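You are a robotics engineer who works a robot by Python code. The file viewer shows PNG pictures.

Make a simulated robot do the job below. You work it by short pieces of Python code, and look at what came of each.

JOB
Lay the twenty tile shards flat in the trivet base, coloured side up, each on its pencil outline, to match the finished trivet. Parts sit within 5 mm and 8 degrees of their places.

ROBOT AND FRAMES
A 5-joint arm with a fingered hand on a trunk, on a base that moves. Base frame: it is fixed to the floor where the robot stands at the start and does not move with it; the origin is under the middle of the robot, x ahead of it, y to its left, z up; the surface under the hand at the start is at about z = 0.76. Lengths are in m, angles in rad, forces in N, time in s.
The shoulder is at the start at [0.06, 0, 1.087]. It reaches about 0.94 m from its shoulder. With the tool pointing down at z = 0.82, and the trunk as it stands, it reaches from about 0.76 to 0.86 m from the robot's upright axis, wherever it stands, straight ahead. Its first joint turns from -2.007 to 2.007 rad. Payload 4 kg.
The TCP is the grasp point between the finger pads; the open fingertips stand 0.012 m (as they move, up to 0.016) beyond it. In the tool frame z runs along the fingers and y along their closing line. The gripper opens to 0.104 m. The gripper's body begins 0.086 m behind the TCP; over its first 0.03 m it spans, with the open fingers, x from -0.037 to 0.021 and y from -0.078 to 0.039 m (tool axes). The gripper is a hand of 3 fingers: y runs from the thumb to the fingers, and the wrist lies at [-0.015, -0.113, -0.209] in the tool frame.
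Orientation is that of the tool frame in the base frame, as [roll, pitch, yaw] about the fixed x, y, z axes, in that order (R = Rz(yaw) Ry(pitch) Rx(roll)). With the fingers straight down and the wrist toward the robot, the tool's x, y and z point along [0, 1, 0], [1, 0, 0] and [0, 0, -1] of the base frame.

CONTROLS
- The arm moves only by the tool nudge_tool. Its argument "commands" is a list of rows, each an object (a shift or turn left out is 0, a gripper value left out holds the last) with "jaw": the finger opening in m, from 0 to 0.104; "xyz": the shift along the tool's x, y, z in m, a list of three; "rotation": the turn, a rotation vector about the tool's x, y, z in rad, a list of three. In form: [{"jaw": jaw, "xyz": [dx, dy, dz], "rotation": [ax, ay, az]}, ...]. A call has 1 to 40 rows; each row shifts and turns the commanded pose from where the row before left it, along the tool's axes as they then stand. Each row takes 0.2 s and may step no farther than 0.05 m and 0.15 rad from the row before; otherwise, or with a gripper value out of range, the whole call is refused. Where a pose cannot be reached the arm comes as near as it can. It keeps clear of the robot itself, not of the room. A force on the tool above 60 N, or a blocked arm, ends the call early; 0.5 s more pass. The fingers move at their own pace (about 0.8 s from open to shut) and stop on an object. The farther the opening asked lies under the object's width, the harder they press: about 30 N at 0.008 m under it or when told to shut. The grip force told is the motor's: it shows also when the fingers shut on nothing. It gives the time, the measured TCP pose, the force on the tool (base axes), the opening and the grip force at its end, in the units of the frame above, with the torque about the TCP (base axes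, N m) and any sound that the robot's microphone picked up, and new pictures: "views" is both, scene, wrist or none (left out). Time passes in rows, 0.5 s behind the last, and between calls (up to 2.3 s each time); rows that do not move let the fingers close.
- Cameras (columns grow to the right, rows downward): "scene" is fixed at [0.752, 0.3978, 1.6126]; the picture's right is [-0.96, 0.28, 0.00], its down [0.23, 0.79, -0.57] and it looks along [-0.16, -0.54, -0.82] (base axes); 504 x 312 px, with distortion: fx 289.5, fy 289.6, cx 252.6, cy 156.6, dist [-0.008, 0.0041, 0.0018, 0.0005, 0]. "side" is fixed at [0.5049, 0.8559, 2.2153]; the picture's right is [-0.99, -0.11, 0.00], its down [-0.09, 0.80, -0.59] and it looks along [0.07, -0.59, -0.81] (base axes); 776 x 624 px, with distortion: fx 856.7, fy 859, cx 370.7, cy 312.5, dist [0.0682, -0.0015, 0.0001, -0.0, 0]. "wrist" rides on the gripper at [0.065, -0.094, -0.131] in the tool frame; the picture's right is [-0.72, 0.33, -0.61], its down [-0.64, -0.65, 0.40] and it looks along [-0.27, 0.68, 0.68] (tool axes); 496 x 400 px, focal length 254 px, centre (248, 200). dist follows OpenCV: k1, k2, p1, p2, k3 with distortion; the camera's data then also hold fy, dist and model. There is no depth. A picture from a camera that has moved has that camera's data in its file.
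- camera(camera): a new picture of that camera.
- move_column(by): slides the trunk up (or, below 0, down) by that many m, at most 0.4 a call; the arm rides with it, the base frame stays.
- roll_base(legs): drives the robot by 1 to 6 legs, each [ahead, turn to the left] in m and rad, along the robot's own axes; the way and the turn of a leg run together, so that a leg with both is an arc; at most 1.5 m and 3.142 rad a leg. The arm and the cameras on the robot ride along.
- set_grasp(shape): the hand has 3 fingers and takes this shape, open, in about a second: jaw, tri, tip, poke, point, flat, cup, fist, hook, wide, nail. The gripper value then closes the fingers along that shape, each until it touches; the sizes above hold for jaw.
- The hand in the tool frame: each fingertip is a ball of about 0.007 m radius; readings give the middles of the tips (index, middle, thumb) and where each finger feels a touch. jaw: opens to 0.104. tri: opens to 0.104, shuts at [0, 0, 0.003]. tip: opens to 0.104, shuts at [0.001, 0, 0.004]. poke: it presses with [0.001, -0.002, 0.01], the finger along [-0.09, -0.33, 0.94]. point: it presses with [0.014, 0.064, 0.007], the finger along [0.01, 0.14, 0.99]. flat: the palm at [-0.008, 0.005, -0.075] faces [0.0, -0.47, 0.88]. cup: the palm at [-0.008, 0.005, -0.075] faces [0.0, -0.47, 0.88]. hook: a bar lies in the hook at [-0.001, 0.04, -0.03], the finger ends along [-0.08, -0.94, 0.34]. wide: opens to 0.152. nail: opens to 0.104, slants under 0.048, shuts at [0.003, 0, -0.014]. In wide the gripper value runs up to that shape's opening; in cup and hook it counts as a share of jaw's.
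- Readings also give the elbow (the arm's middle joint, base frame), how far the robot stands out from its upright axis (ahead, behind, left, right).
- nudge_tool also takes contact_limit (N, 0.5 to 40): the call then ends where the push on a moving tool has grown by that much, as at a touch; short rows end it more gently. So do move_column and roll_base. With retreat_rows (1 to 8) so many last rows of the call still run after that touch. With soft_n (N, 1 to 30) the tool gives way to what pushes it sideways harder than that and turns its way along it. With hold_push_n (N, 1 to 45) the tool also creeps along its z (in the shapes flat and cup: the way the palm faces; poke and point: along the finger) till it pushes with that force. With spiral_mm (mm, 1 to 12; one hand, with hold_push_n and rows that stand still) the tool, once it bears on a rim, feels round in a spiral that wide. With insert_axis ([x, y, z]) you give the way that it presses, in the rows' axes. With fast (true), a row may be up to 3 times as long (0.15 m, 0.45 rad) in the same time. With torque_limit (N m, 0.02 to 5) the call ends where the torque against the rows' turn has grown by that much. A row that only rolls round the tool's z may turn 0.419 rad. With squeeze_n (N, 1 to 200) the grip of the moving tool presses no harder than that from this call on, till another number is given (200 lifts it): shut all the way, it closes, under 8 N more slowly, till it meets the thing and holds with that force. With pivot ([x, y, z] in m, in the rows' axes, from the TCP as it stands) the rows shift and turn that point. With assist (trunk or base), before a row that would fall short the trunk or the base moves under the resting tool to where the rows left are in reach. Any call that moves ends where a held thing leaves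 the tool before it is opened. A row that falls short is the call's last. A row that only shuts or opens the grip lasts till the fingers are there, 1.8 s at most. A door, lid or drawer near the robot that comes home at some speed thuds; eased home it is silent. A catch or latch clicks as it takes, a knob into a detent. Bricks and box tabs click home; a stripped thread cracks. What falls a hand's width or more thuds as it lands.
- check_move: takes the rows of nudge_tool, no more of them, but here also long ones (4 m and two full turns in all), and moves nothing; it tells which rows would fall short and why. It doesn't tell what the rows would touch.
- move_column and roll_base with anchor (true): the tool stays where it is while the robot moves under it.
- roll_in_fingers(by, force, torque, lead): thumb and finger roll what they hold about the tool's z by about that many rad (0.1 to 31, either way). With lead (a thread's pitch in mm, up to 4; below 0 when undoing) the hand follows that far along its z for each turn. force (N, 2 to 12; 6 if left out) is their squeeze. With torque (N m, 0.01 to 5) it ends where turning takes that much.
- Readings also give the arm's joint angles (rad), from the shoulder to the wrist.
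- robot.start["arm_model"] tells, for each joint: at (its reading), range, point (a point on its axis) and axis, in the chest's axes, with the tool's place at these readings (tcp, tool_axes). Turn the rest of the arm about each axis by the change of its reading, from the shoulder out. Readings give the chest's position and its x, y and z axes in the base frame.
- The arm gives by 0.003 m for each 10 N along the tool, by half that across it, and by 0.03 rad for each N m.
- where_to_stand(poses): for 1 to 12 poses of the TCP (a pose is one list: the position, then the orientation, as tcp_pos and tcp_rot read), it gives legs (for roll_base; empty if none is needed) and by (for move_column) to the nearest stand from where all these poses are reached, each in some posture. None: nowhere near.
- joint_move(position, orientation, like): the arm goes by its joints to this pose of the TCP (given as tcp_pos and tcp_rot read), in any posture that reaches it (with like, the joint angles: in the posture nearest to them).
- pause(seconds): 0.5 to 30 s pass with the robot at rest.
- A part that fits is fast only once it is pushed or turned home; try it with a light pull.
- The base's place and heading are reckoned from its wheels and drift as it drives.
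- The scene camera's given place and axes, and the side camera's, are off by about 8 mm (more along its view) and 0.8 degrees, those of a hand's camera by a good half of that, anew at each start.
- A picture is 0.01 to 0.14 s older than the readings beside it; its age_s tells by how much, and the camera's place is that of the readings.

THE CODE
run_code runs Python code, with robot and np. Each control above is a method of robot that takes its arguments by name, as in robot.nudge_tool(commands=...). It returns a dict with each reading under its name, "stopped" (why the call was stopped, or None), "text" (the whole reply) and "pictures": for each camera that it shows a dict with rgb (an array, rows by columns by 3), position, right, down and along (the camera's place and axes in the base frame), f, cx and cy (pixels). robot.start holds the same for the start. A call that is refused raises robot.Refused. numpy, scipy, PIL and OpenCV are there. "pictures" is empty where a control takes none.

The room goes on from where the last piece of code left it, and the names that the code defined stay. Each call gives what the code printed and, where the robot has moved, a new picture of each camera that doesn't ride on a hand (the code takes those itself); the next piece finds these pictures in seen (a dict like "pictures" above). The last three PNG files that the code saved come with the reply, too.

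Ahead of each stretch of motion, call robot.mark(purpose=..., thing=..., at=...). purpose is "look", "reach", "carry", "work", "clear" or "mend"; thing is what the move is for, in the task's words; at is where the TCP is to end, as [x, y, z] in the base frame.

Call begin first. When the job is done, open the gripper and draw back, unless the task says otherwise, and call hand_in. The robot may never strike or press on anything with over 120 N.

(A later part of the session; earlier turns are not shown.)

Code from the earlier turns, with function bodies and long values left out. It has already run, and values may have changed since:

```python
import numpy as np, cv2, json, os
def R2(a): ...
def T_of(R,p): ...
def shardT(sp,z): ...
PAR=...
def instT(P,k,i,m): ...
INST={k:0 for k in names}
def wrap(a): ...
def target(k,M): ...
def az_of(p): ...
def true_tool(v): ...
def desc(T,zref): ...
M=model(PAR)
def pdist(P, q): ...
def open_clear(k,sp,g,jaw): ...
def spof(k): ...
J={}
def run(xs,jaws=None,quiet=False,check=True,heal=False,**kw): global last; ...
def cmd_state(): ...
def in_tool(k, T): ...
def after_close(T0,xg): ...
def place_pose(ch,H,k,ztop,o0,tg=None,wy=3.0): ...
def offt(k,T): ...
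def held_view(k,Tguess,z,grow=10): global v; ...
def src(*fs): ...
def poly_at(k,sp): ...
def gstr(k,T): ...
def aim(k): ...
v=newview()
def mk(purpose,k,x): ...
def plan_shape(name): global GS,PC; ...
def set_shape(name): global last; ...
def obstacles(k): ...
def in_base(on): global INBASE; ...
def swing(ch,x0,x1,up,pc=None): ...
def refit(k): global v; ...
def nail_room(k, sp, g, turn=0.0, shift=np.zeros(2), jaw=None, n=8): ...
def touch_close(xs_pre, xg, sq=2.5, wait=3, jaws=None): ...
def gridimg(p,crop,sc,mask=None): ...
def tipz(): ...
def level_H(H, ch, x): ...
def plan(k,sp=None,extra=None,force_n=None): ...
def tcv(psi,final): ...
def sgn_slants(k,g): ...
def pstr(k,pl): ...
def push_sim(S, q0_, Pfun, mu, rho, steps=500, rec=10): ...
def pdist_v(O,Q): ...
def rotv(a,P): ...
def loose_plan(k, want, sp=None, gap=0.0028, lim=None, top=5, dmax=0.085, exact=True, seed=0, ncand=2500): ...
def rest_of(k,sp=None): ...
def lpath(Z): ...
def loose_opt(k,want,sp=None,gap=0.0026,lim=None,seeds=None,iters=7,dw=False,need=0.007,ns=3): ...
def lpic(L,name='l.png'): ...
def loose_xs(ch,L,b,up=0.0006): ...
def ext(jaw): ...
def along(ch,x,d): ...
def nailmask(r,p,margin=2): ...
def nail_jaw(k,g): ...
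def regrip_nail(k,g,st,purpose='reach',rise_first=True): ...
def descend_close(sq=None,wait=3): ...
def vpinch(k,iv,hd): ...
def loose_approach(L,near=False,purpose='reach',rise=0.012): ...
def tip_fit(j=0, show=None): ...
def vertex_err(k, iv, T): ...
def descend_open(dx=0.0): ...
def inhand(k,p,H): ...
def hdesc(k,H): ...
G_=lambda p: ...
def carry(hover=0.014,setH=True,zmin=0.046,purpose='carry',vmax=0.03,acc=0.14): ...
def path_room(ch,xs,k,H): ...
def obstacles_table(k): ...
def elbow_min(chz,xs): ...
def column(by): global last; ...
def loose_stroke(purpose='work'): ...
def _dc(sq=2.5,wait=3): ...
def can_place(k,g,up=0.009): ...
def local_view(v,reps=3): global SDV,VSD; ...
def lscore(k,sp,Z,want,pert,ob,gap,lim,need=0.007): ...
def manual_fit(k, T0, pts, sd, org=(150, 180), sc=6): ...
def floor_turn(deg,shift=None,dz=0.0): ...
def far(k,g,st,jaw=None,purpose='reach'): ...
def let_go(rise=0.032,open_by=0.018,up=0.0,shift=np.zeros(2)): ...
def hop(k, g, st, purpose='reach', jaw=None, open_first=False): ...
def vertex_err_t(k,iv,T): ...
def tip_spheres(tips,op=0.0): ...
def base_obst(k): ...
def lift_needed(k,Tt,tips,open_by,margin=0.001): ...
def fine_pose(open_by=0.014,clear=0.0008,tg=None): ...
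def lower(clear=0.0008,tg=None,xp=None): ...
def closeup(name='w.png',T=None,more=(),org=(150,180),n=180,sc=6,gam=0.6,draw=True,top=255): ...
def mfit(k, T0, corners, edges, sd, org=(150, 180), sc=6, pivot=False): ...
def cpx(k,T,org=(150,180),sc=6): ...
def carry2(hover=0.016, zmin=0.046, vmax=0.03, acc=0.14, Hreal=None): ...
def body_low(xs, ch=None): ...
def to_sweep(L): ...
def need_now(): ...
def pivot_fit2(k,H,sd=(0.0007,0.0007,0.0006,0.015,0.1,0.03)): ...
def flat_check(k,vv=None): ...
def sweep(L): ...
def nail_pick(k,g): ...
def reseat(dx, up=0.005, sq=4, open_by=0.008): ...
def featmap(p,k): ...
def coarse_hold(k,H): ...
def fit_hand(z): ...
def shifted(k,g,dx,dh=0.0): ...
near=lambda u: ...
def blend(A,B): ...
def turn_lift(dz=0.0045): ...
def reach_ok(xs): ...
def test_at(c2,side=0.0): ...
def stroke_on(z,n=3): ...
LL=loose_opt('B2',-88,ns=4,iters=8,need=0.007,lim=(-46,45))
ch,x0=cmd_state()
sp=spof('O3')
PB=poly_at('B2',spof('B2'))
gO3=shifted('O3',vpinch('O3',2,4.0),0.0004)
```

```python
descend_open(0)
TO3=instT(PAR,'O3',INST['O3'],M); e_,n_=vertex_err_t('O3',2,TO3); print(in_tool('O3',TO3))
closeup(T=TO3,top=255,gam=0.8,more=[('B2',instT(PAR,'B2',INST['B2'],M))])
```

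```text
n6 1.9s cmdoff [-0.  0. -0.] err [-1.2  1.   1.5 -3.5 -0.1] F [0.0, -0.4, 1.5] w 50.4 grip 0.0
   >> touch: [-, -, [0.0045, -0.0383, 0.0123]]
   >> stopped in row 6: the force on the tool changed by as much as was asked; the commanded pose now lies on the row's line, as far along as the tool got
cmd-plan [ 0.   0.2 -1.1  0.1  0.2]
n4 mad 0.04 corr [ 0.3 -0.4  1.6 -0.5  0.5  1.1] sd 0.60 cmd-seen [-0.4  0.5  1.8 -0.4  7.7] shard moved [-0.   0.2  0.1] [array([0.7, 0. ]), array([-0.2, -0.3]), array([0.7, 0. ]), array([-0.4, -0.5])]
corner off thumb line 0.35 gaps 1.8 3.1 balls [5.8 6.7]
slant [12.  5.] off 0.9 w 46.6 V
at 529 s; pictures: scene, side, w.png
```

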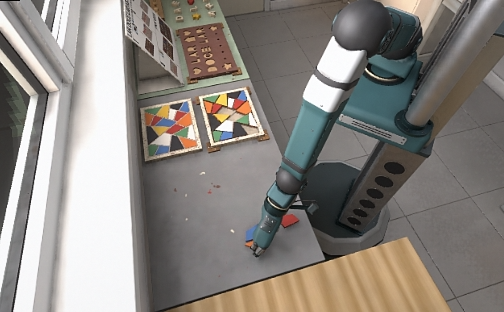

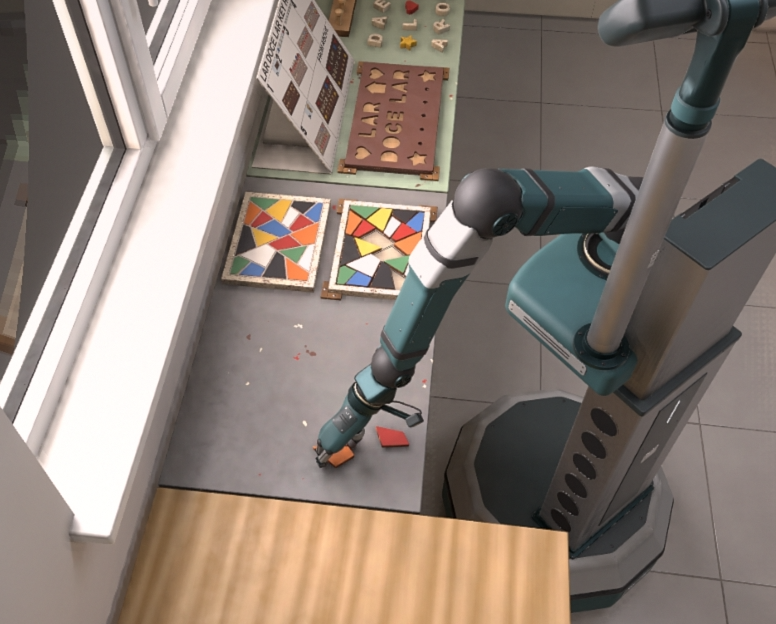

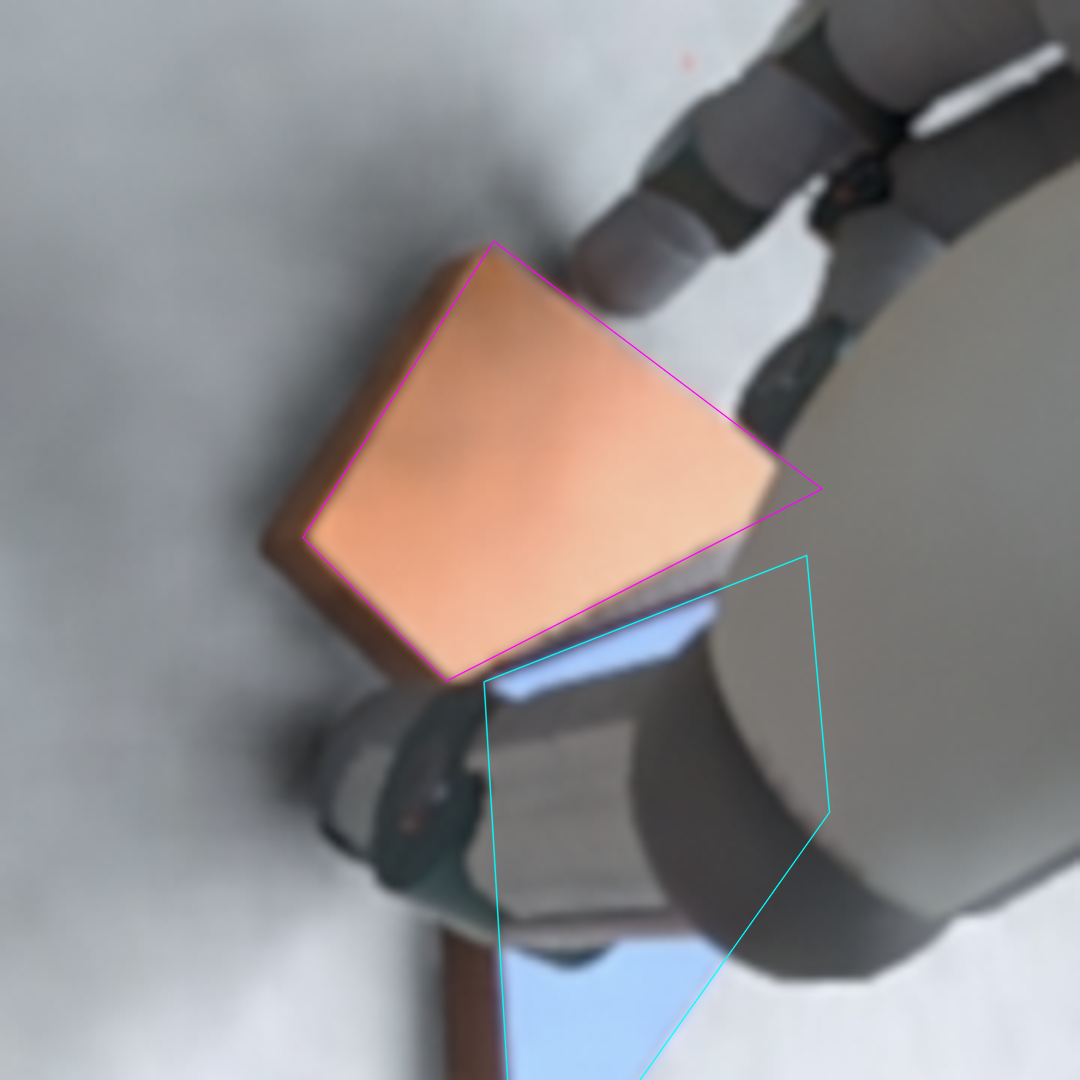

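```python
ch,xc=cmd_state(); d_=np.array([n_[1],-n_[0]]); x1=xc+np.r_[0.0005*d_+0.0008*n_,0.0003,0,0]
run(np.array([xc,x1,x1,x1,x1]),[None,0.0,None,None][:1]+[None,0.0,None,None],squeeze_n=2.5)
after_close(instT(PAR,'O3',INST['O3'],M),x1); vertex_err_t('O3',2,J['T']); print('need',need_now())
closeup(top=255,gam=0.8,more=[('B2',instT(PAR,'B2',INST['B2'],M))])
```

```text
n4 1.0s cmdoff [-0.  0. -0.] err [-0.1  1.3 -1.  -3.6 -1.2] F [0.1, 0.3, 0.8] w 43.7 grip 2.9
   >> mean force: [0.05, -0.2, 0.77]
   >> touch: [[-0.0013, 0.0224, 0.0044], -, [0.0004, -0.0251, 0.004]]
n4 mad 0.03 corr [-0.2  0.6  0.8 -0.6  0.1  0.6] sd 0.60 cmd-plan [-0.1  0.1  0.  -0.3 -0.1] cmd-seen [ 0.1  1.1  2.2 -0.3  4.9] balls [5.7 6.7]
was xy [651.3 133.7] top 8.0 yaw 39.2 tilt(0.0,0.0)
now xy [651.6 133.9] top 8.0 yaw 38.7 tilt(0.0,0.0) [array([ 0.6, -0. ]), array([-0. , -0.4]), array([0.4, 0.1]), array([-0.3, -0.2])] slant [11. -3.] off 1.5 w 46.4 V
corner off thumb line -0.37 gaps -1.2 1.2 balls [5.7 6.7]
need 9.519345918775251
at 530 s; pictures: scene, side, w.png
```

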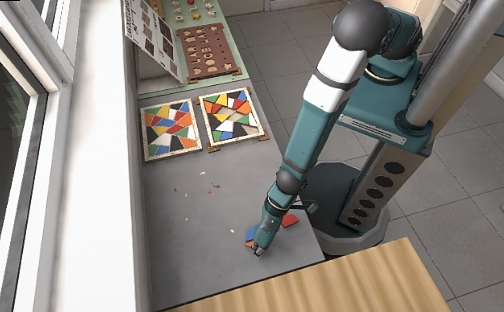

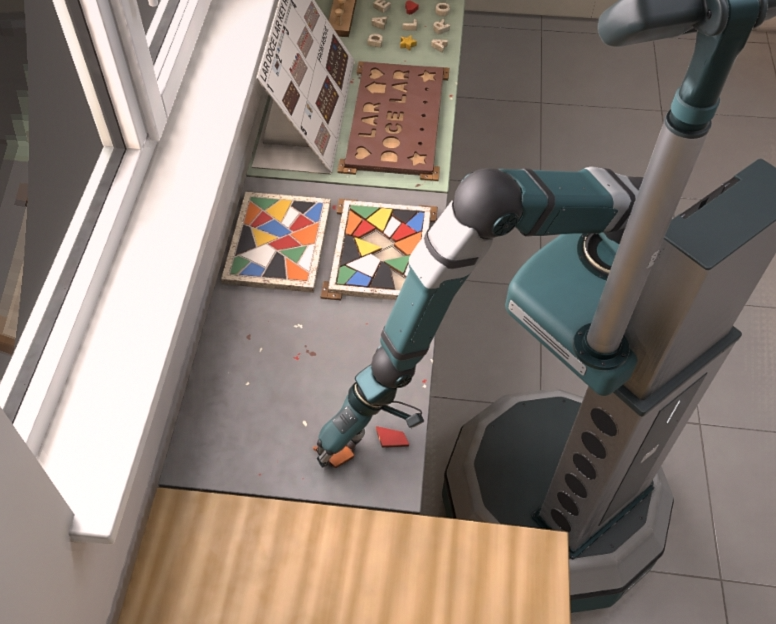

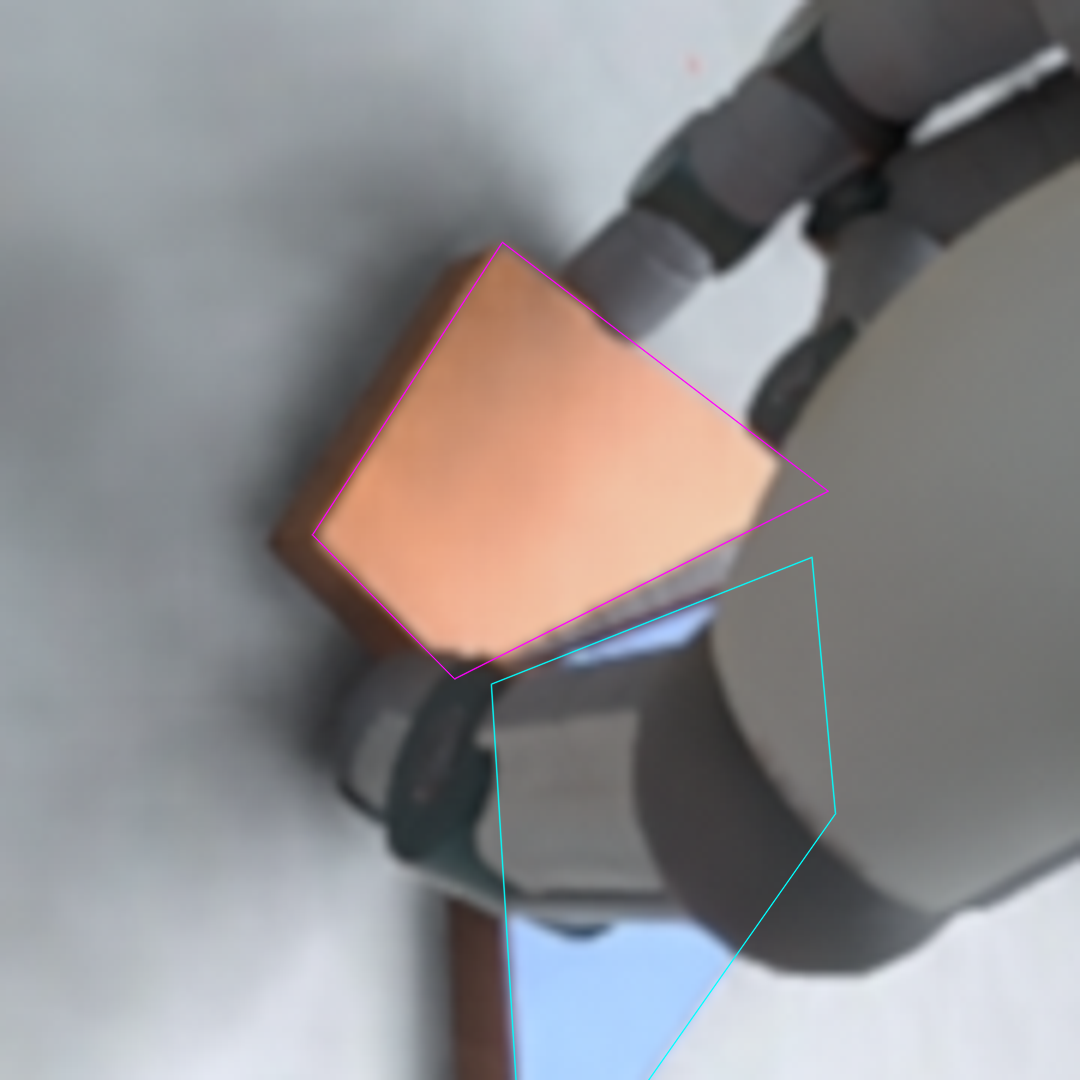

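```python
k_='O3'; J['H']=np.linalg.inv(true_tool(v))@J['T']; HO3=J['H'].copy(); ch,x0=cmd_state(); xs=np.array([x0,x0+[0,0.0003,0.002,0,0],x0+[0,0.001,0.006,0,0],x0+[0,0.0015,0.012,0,0]]); mk('carry',k_,xs[-1]); run(xs)
held_view(k_,true_tool(v)@J['H'],M['zt']); fit_hand(M['zt']); print(in_tool(k_,J['T']))
xh,Ts=place_pose(ch,J['H'],k_,M['zf']+M['th']+0.016,x0[3:],aim(k_)); print('at the base it would hang',desc(Ts,M['zf']))
closeup(top=255,gam=0.8,more=[('B2',instT(PAR,'B2',INST['B2'],M))])
```

```text
n3 1.1s cmdoff [-0.  0. -0.] err [ 0.8 -0.5 -0.1 -3.1 -0.8] F [-0.3, -0.3, -0.3] w 43.0 grip 2.1
   >> touch: [[0.0008, 0.0215, 0.0033], -, [0.0, -0.024, 0.0029]]
coarse swing -2 twist 1.5
rigid xy [652.1 136.2] top 20.5 yaw 38.9 tilt(-0.1,-0.1)
fit   xy [651.6 136.5] top 20.4 yaw 39.8 tilt(1.6,0.5) [(0, [0.1, -0.0]), (0, [-0.0, 0.0]), (0, [0.0, 0.1]), (0, [-0.0, 0.0]), (1, [-0.1, -0.1])] low 11.2
off target [ 87.5 414.4  39.7]
slant [12. -2.] off 1.0 w 46.6 V
at the base it would hang xy [ 564.2 -277.6] top 24.0 yaw 0.6 tilt(-0.5,6.8)
at 531 s; pictures: scene, side, w.png
```

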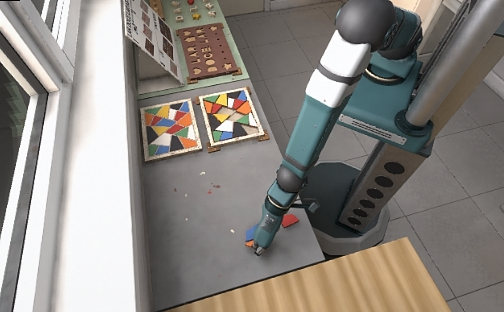

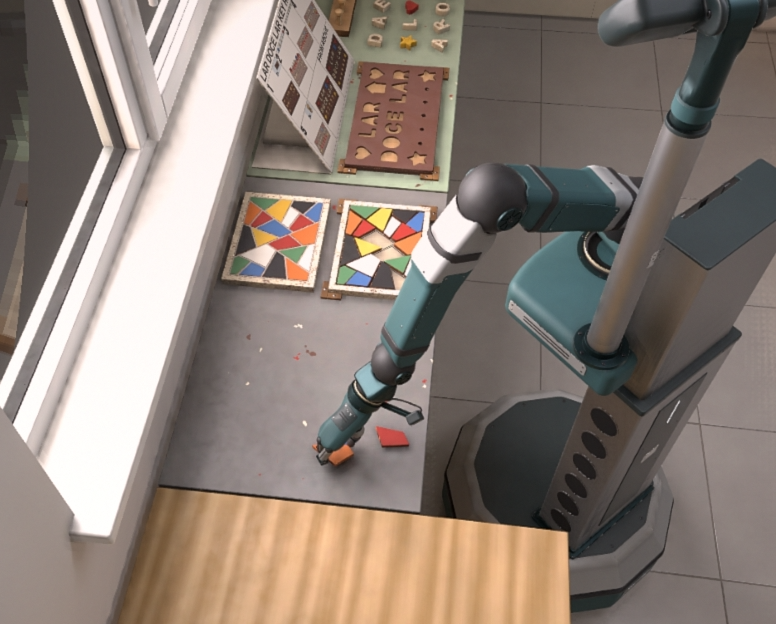

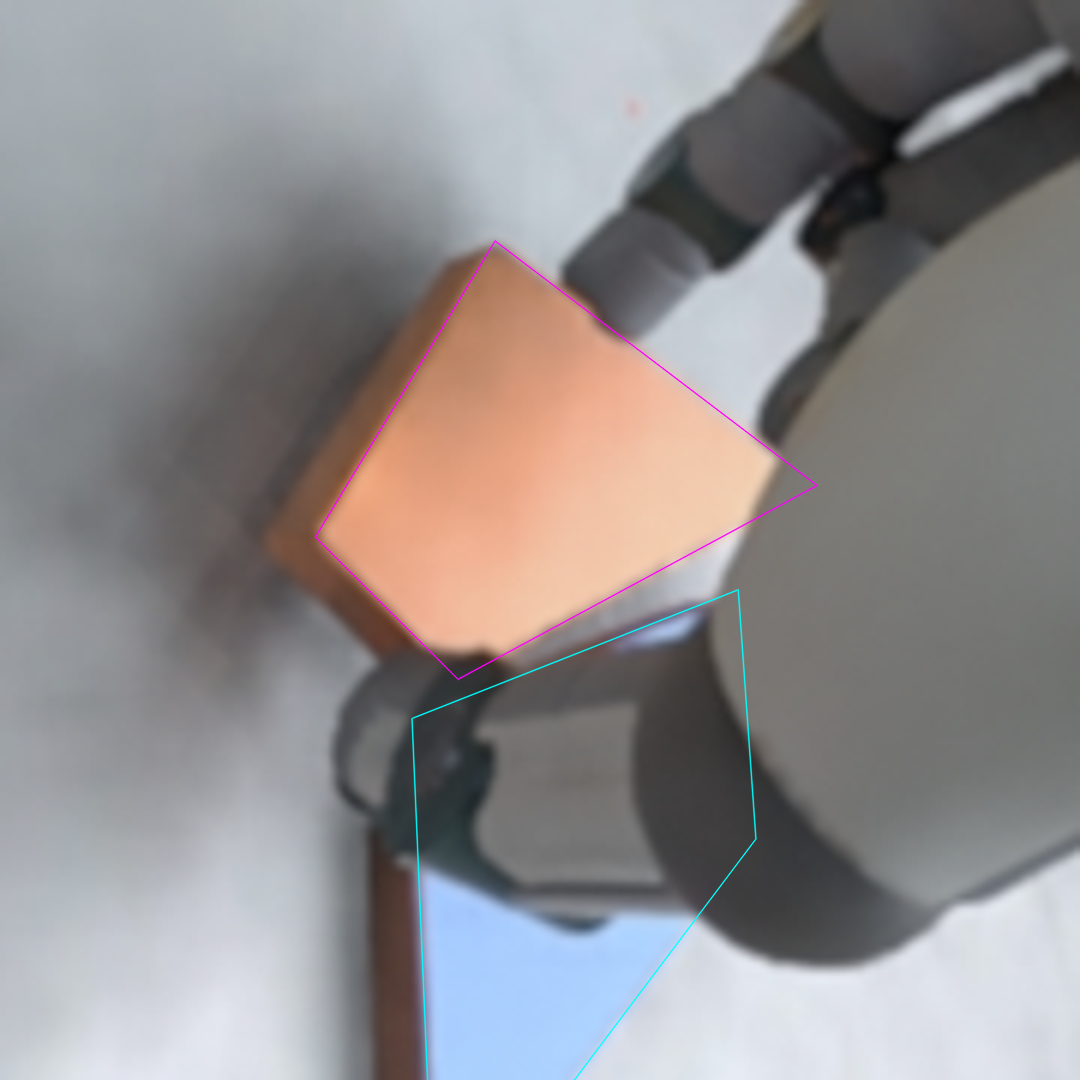

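```python
HO3b=J['H'].copy()
carry(hover=0.016,setH=False,vmax=0.027)
closeup(top=255,gam=0.8,more=[(n_,instT(PAR,n_,INST[n_],M)) for n_ in ('K3','G3','W3')])
```

```text
plan xy [ 564.2 -277.6] top 24.0 yaw 0.6 tilt(-0.5,6.8)
least room under the shard on the way 8.0
  n21 4.6s cmdoff [ 0. -0.  0.] err [ 1.3 -0.9  0.7 -0.5 -2.4] F [0.6, -0.7, 0.7] w 43.5 grip 1.9
   >> touch: [[-0.0001, 0.0225, 0.0039], -, [-0.0001, -0.0236, 0.004]]
n30 mad 0.36 corr [-0.8  0.6  1.   0.6 -0.6 -2. ] sd 0.27 cmd-seen [ 0.5 -0.3  0.8 -0.7  4.9]
coarse swing 2 twist 0.0
rigid xy [ 564.  -276.8] top 24.4 yaw 1.0 tilt(-0.4,6.9)
fit   xy [ 564.1 -277.1] top 24.5 yaw 0.4 tilt(-0.5,5.8) [(0, [0.0, 0.0]), (0, [-0.1, 0.1]), (0, [-0.1, 0.0]), (0, [0.1, -0.2]), (1, [-0.2, -0.3]), (1, [-0.0, -0.1]), (2, [0.2, 0.2])] low 14.2
off target [0.  0.7 0.3]
gaps {'G3': np.float64(3.5), 'W3': np.float64(2.3), 'K3': np.float64(1.9), 'rimx': np.float64(2.9), 'rimy': np.float64(2.2)}
at 535 s; pictures: scene, side, w.png
```

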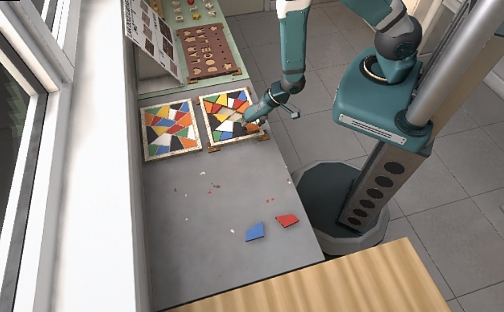

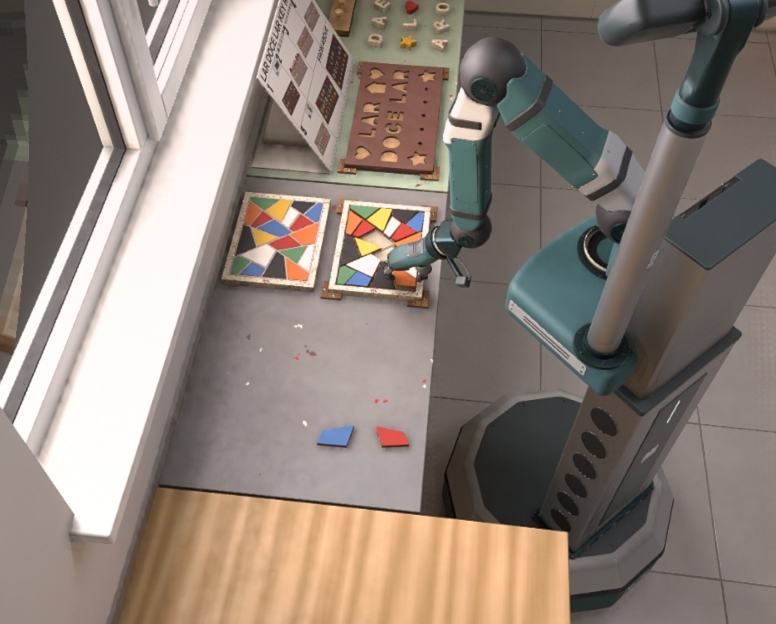

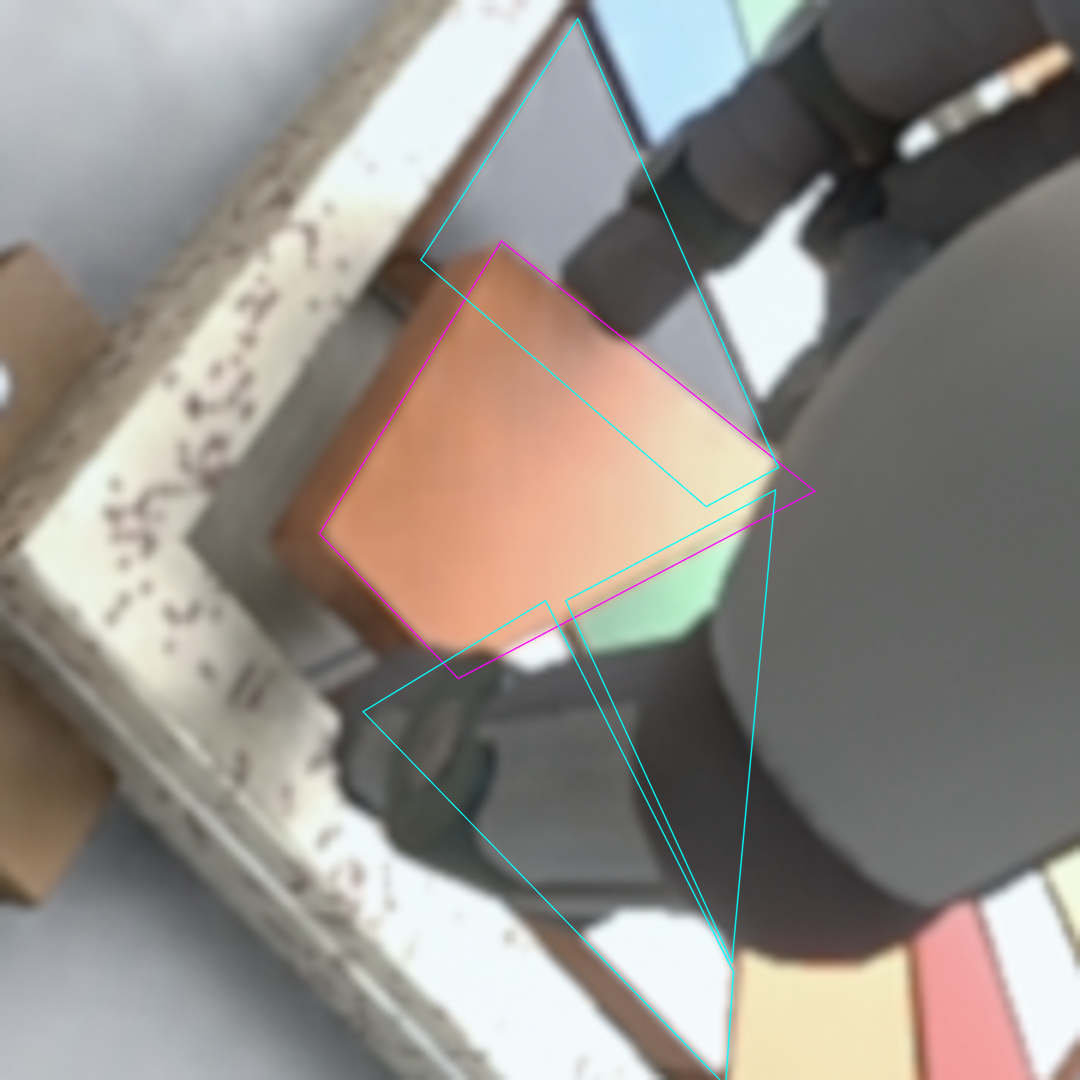

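```python
tgO=aim('O3'); print(((tgO-target('O3',M))*[1e3,1e3,57.3]).round(2), gstr('O3',shardT(tgO,M['zf']+M['th'])))
lower(clear=0.0012,tg=tgO+[0,0.0006,0])
Tq=true_tool(v)@HO3b; print('from lift-off',desc(Tq,M['zf']),offt('O3',Tq),gstr('O3',Tq))
Tu=J['T']@T_of(np.eye(3),[0,0,-0.008]); print('underside',offt('O3',Tu),gstr('O3',Tu))
closeup(top=255,gam=0.8,more=[(n_,instT(PAR,n_,INST[n_],M)) for n_ in ('K3','G3','W3')])
```

```text
[0.1  0.25 0.53] {'G3': np.float64(3.2), 'W3': np.float64(2.0), 'K3': np.float64(2.0), 'rimx': np.float64(2.9), 'rimy': np.float64(2.6)}
aim [0.1 0.8 0.5] plan xy [ 564.2 -277. ] top 19.4 yaw 0.6 tilt(-0.0,0.0) under tips [['K3'], ['W3', 'rim']] tip lows [10.8  9.2]
move [-0.1  0.5 -4.6  0.5 -1.3]
  n2 0.7s cmdoff [ 0. -0.  0.] err [ 0.5 -0.4  1.3 -1.4  0.1] F [-0.2, 0.1, -0.7] w 43.5 grip 2.3
   >> touch: [[-0.0001, 0.0221, 0.0038], -, [0.0005, -0.0243, 0.004]]
n31 mad 0.35 corr [-1.7  0.3 -0.6  1.4 -0.  -0.8] sd 0.26 cmd-seen [ 0.7 -0.2  1.3  0.8  2.6]
coarse swing -2 twist -1.5
rigid xy [ 563.7 -276.8] top 19.4 yaw 0.3 tilt(-0.6,5.9)
fit   xy [ 563.9 -276.9] top 19.3 yaw 0.2 tilt(-0.6,6.4) [(0, [-0.0, -0.1]), (0, [-0.1, 0.1]), (0, [-0.2, 0.1]), (0, [0.0, 0.0]), (1, [0.6, 0.4]), (1, [0.1, 0.2]), (2, [0.4, 0.3])] low 8.8
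off target [-0.2  1.   0.1]
tip lows [10.6  9. ] gaps {'G3': np.float64(3.5), 'W3': np.float64(2.4), 'K3': np.float64(2.0), 'rimx': np.float64(2.7), 'rimy': np.float64(2.0)}
from lift-off xy [ 563.7 -276.5] top 19.4 yaw 0.9 tilt(-0.5,6.9) [-0.4  1.4  0.8] {'G3': np.float64(3.9), 'W3': np.float64(2.7), 'K3': np.float64(2.2), 'rimx': np.float64(2.3), 'rimy': np.float64(1.4)}
underside [-0.1  0.1  0.1] {'G3': np.float64(2.8), 'W3': np.float64(1.7), 'K3': np.float64(2.1), 'rimx': np.float64(2.8), 'rimy': np.float64(2.9)}
at 536 s; pictures: scene, side, w.png
```

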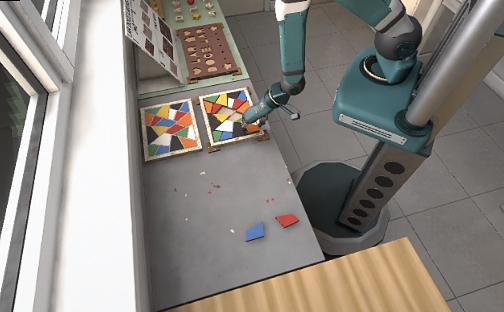

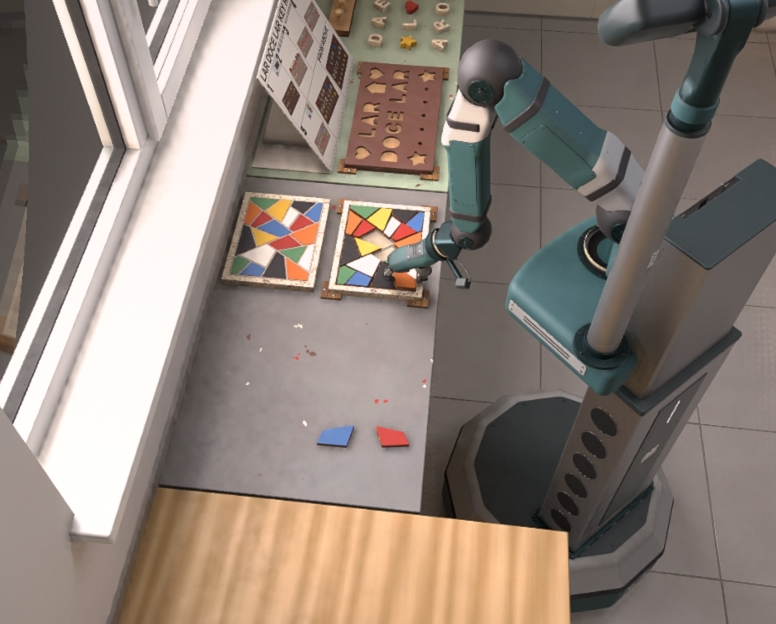

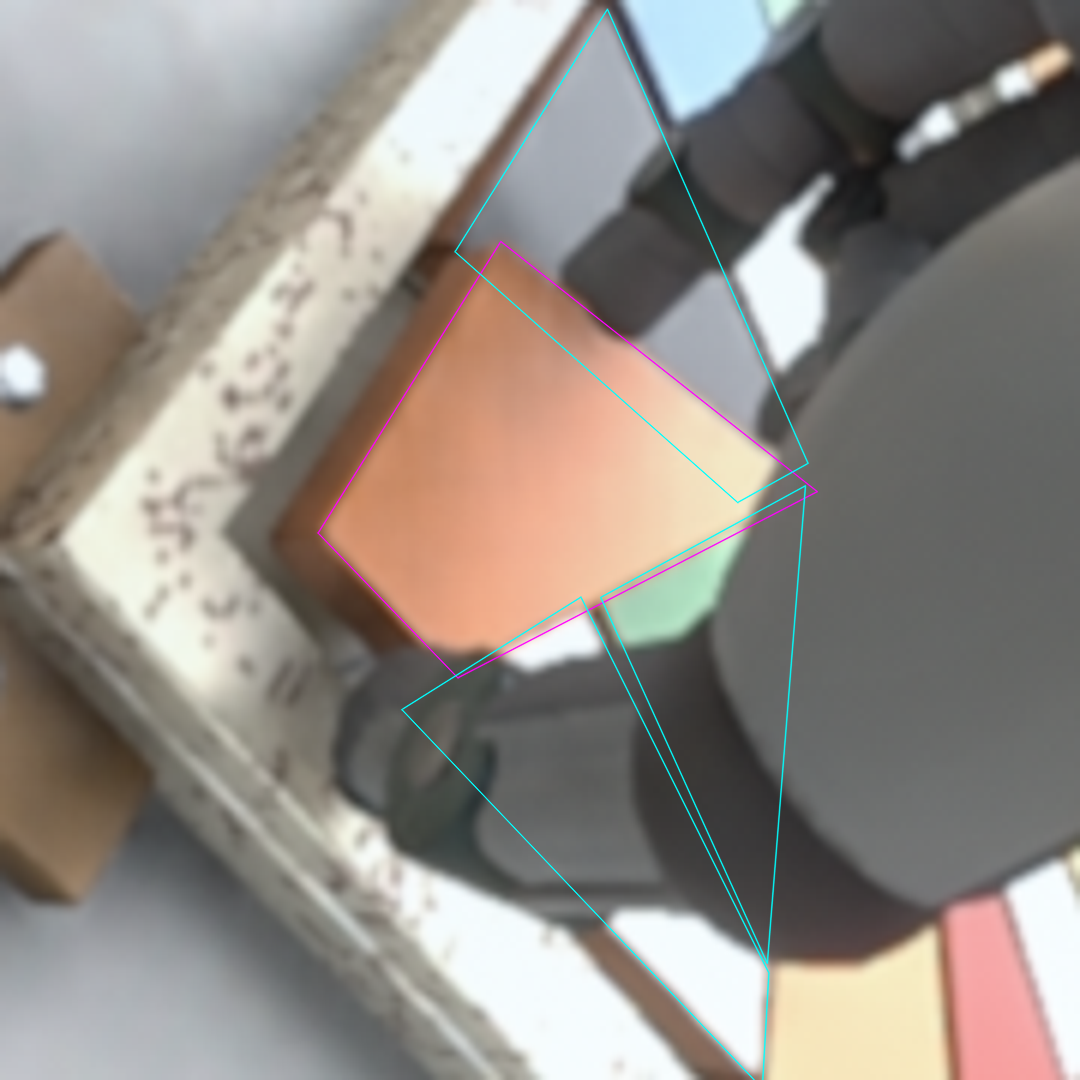

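```python
let_go(rise=0.034,open_by=0.016,up=0.0,shift=np.array([0.0,0.0006]))
closeup(top=255,gam=0.8)
flat_check('O3')
```

```text
n7 2.4s cmdoff [ 0. -0.  0.] err [-0.8  0.3  0.3 -0.9  2.6] F [0.1, 0.1, 0.7] w 59.4 grip 0.1
n45 mad 0.31 corr [-0.7  0.9  0.5  2.3  0.9 -0.5] sd 0.28
PLACED O3 off [0.8 0.6 0.7] [array([-0.8, -0.2]), array([-0.1,  0. ]), array([-0.6, -0.5]), array([-0.4, -0.2])]
gaps {'G3': np.float64(4.0), 'W3': np.float64(2.8), 'K3': np.float64(1.2), 'rimx': np.float64(3.5), 'rimy': np.float64(2.2)}
O3 xy [ 565.1 -277.6] top 7.7 yaw 1.2 tilt(-1.3,-3.8) sd [0.2 0.2 0.3 0.4 0.4 0.1] 11
at 539 s; pictures: scene, side, p.png, w.png
```

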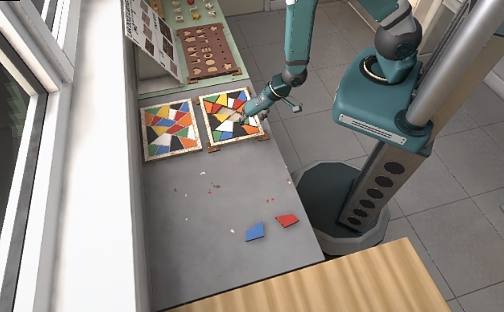

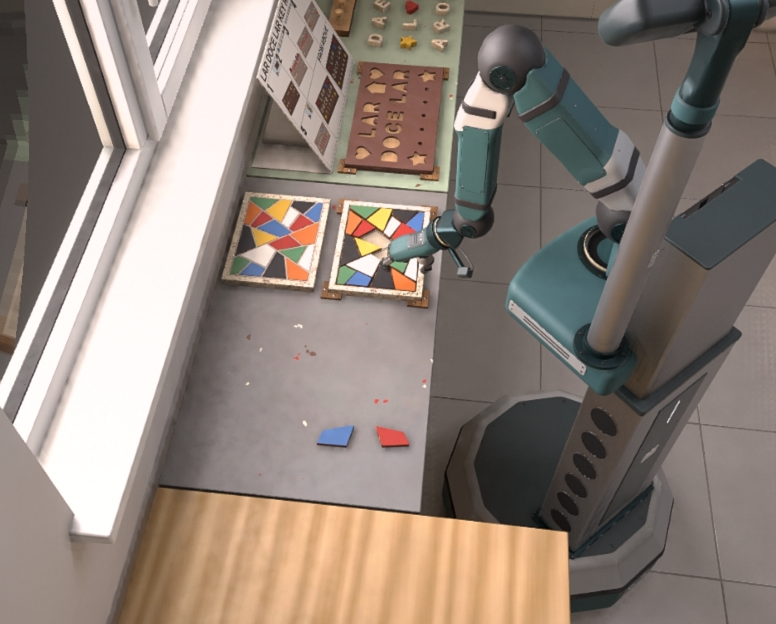

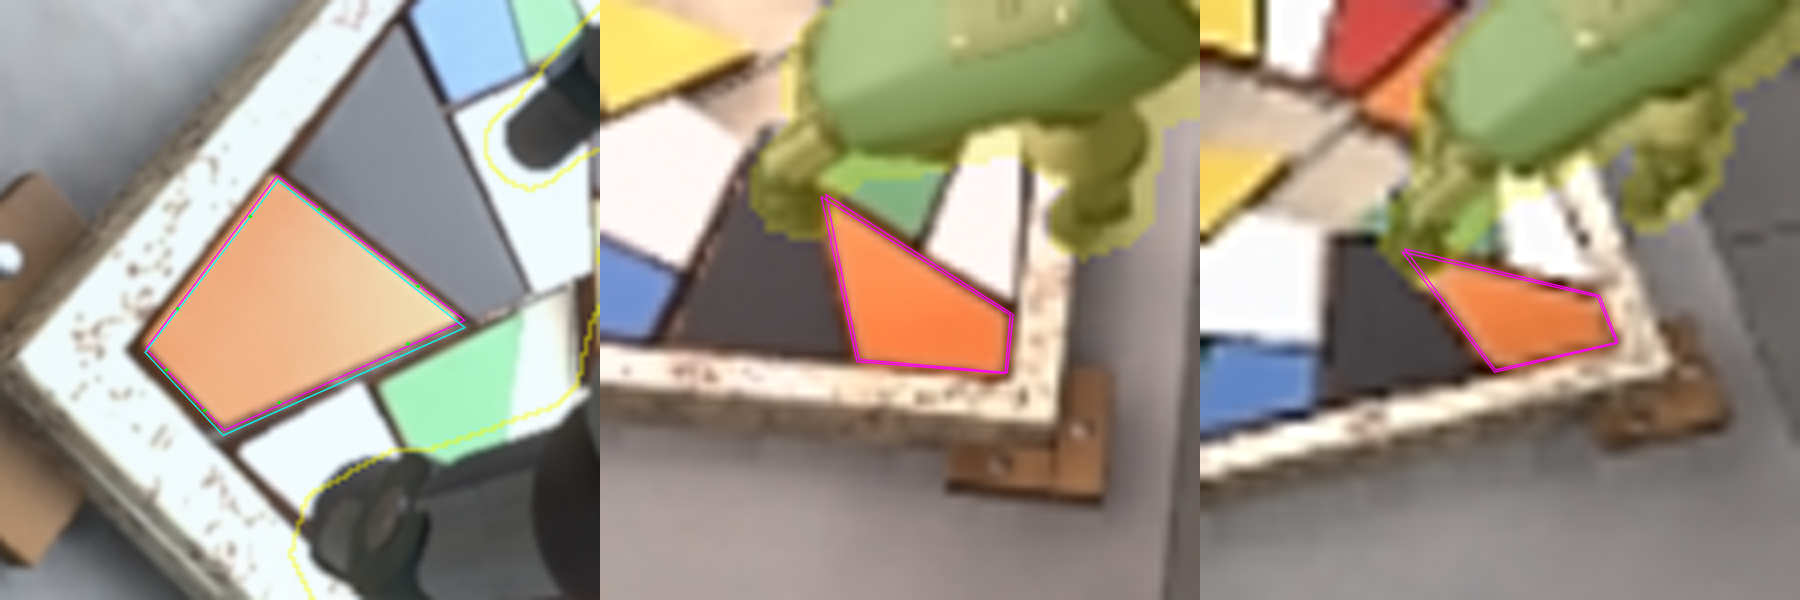

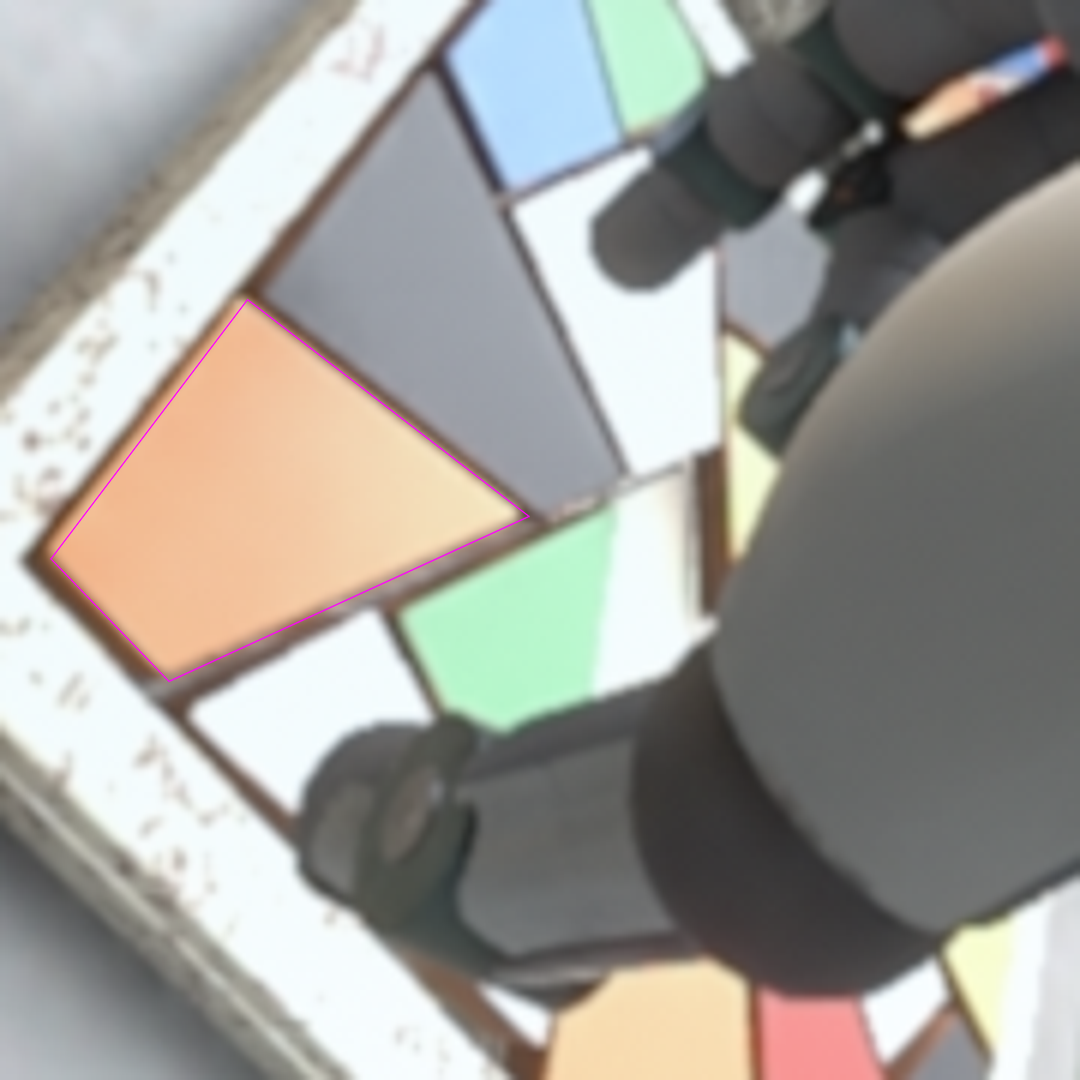

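```python
print(rest_of('B2'))
LGOAL=lambda E: 200*np.maximum(0,0.665-E[...,0])+150*np.maximum(0,E[...,0]-0.70)+50*np.maximum(0,E[...,1]-0.07)
LL=loose_opt('B2',-90,ns=4,iters=8,need=0.009,lim=(-46,45)); LGOAL=None; lpic(LL)
ch,x0=cmd_state(); print(body_low(loose_xs(ch,LL,np.zeros(5))),LL['end'])
```

```text
-161.42423420495925
  sc 6.5 psi0 44 hand turn -88 w 43 -> got -83 (-84..-82) shift [-15.   0.] room 28.8 corner 14.2
  sc 6.5 psi0 44 hand turn -88 w 43 -> got -83 (-84..-82) shift [-15.   6.] room 30.0 corner 14.4
  sc 6.5 psi0 44 hand turn -88 w 44 -> got -83 (-84..-82) shift [-14.   7.] room 30.0 corner 15.5
  sc 6.5 psi0 44 hand turn -88 w 44 -> got -83 (-84..-82) shift [-17.   5.] room 27.6 corner 15.3
BEST sc 15.7 psi 44>-45 w 44+0 push [11. 12.] -> got -86 sd 1.2 (-88..-83) shift [-6. -1.] room 26.9 corner 14.3 gap 2.8
(np.float64(12.5), array([0.652, 0.064, 0.791])) [ 0.65013905  0.09437795 -3.98675467]
at 539 s; pictures: scene, side, l.png
```

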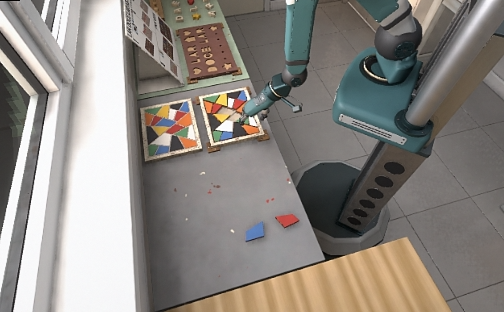

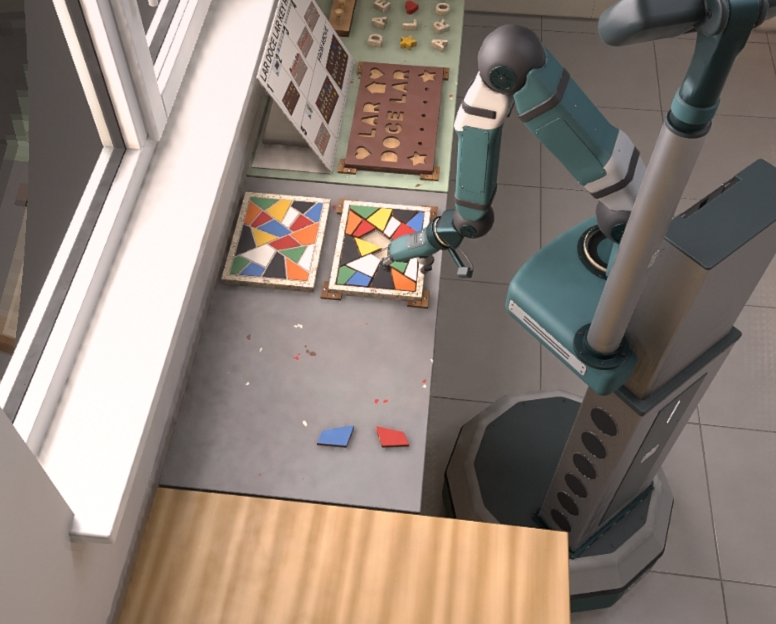

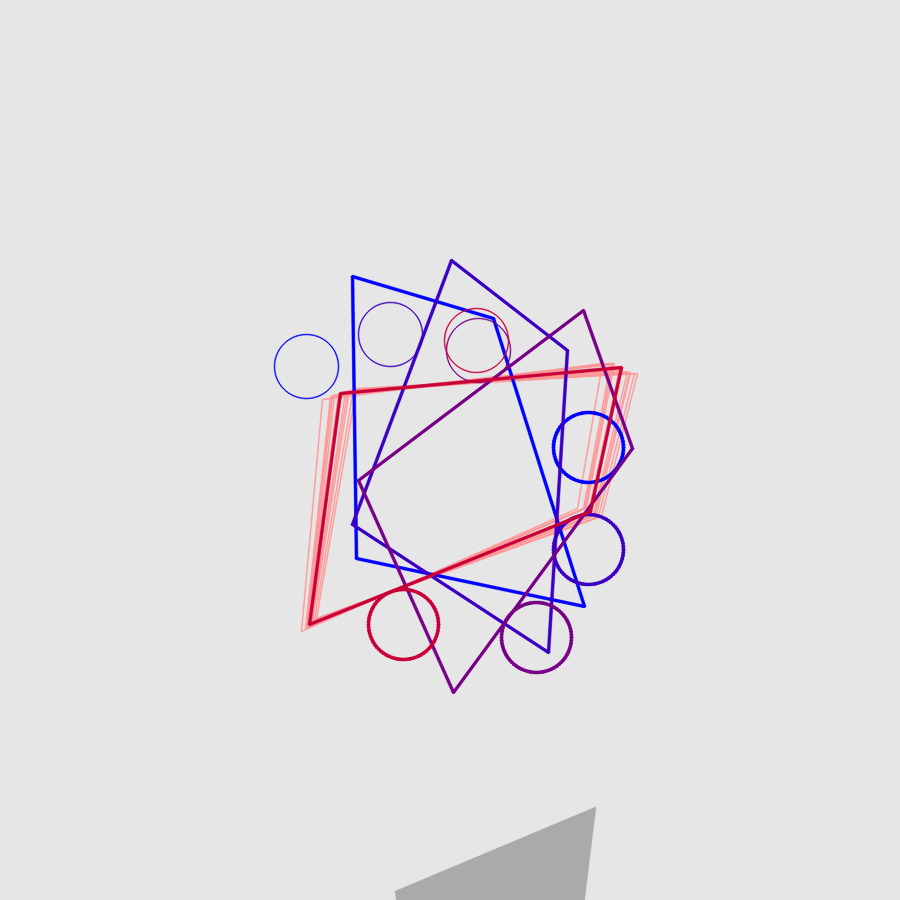

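```python
to_sweep(LL)
closeup(top=255,gam=0.8)
```

```text
n13 3.2s cmdoff [ 0. -0.  0.] err [ 0.4  0.4  0.3  3.1 -0.8] F [-0.1, 0.3, 0.3] w 43.5 grip 0.2
n3 mad 0.11 corr [-1.7  0.5  2.9 -2.3  0.9  0. ] sd 0.33 cmd-seen [-3.5 -0.6  3.5 -3.2  4.1] shard moved [-1.9  0.2  0.1] [array([-1.3, -0.6]), array([-0.7, -0.4]), array([-1. , -0.8]), array([-0.1, -0.3])]
at 542 s; pictures: scene, side, w.png
```

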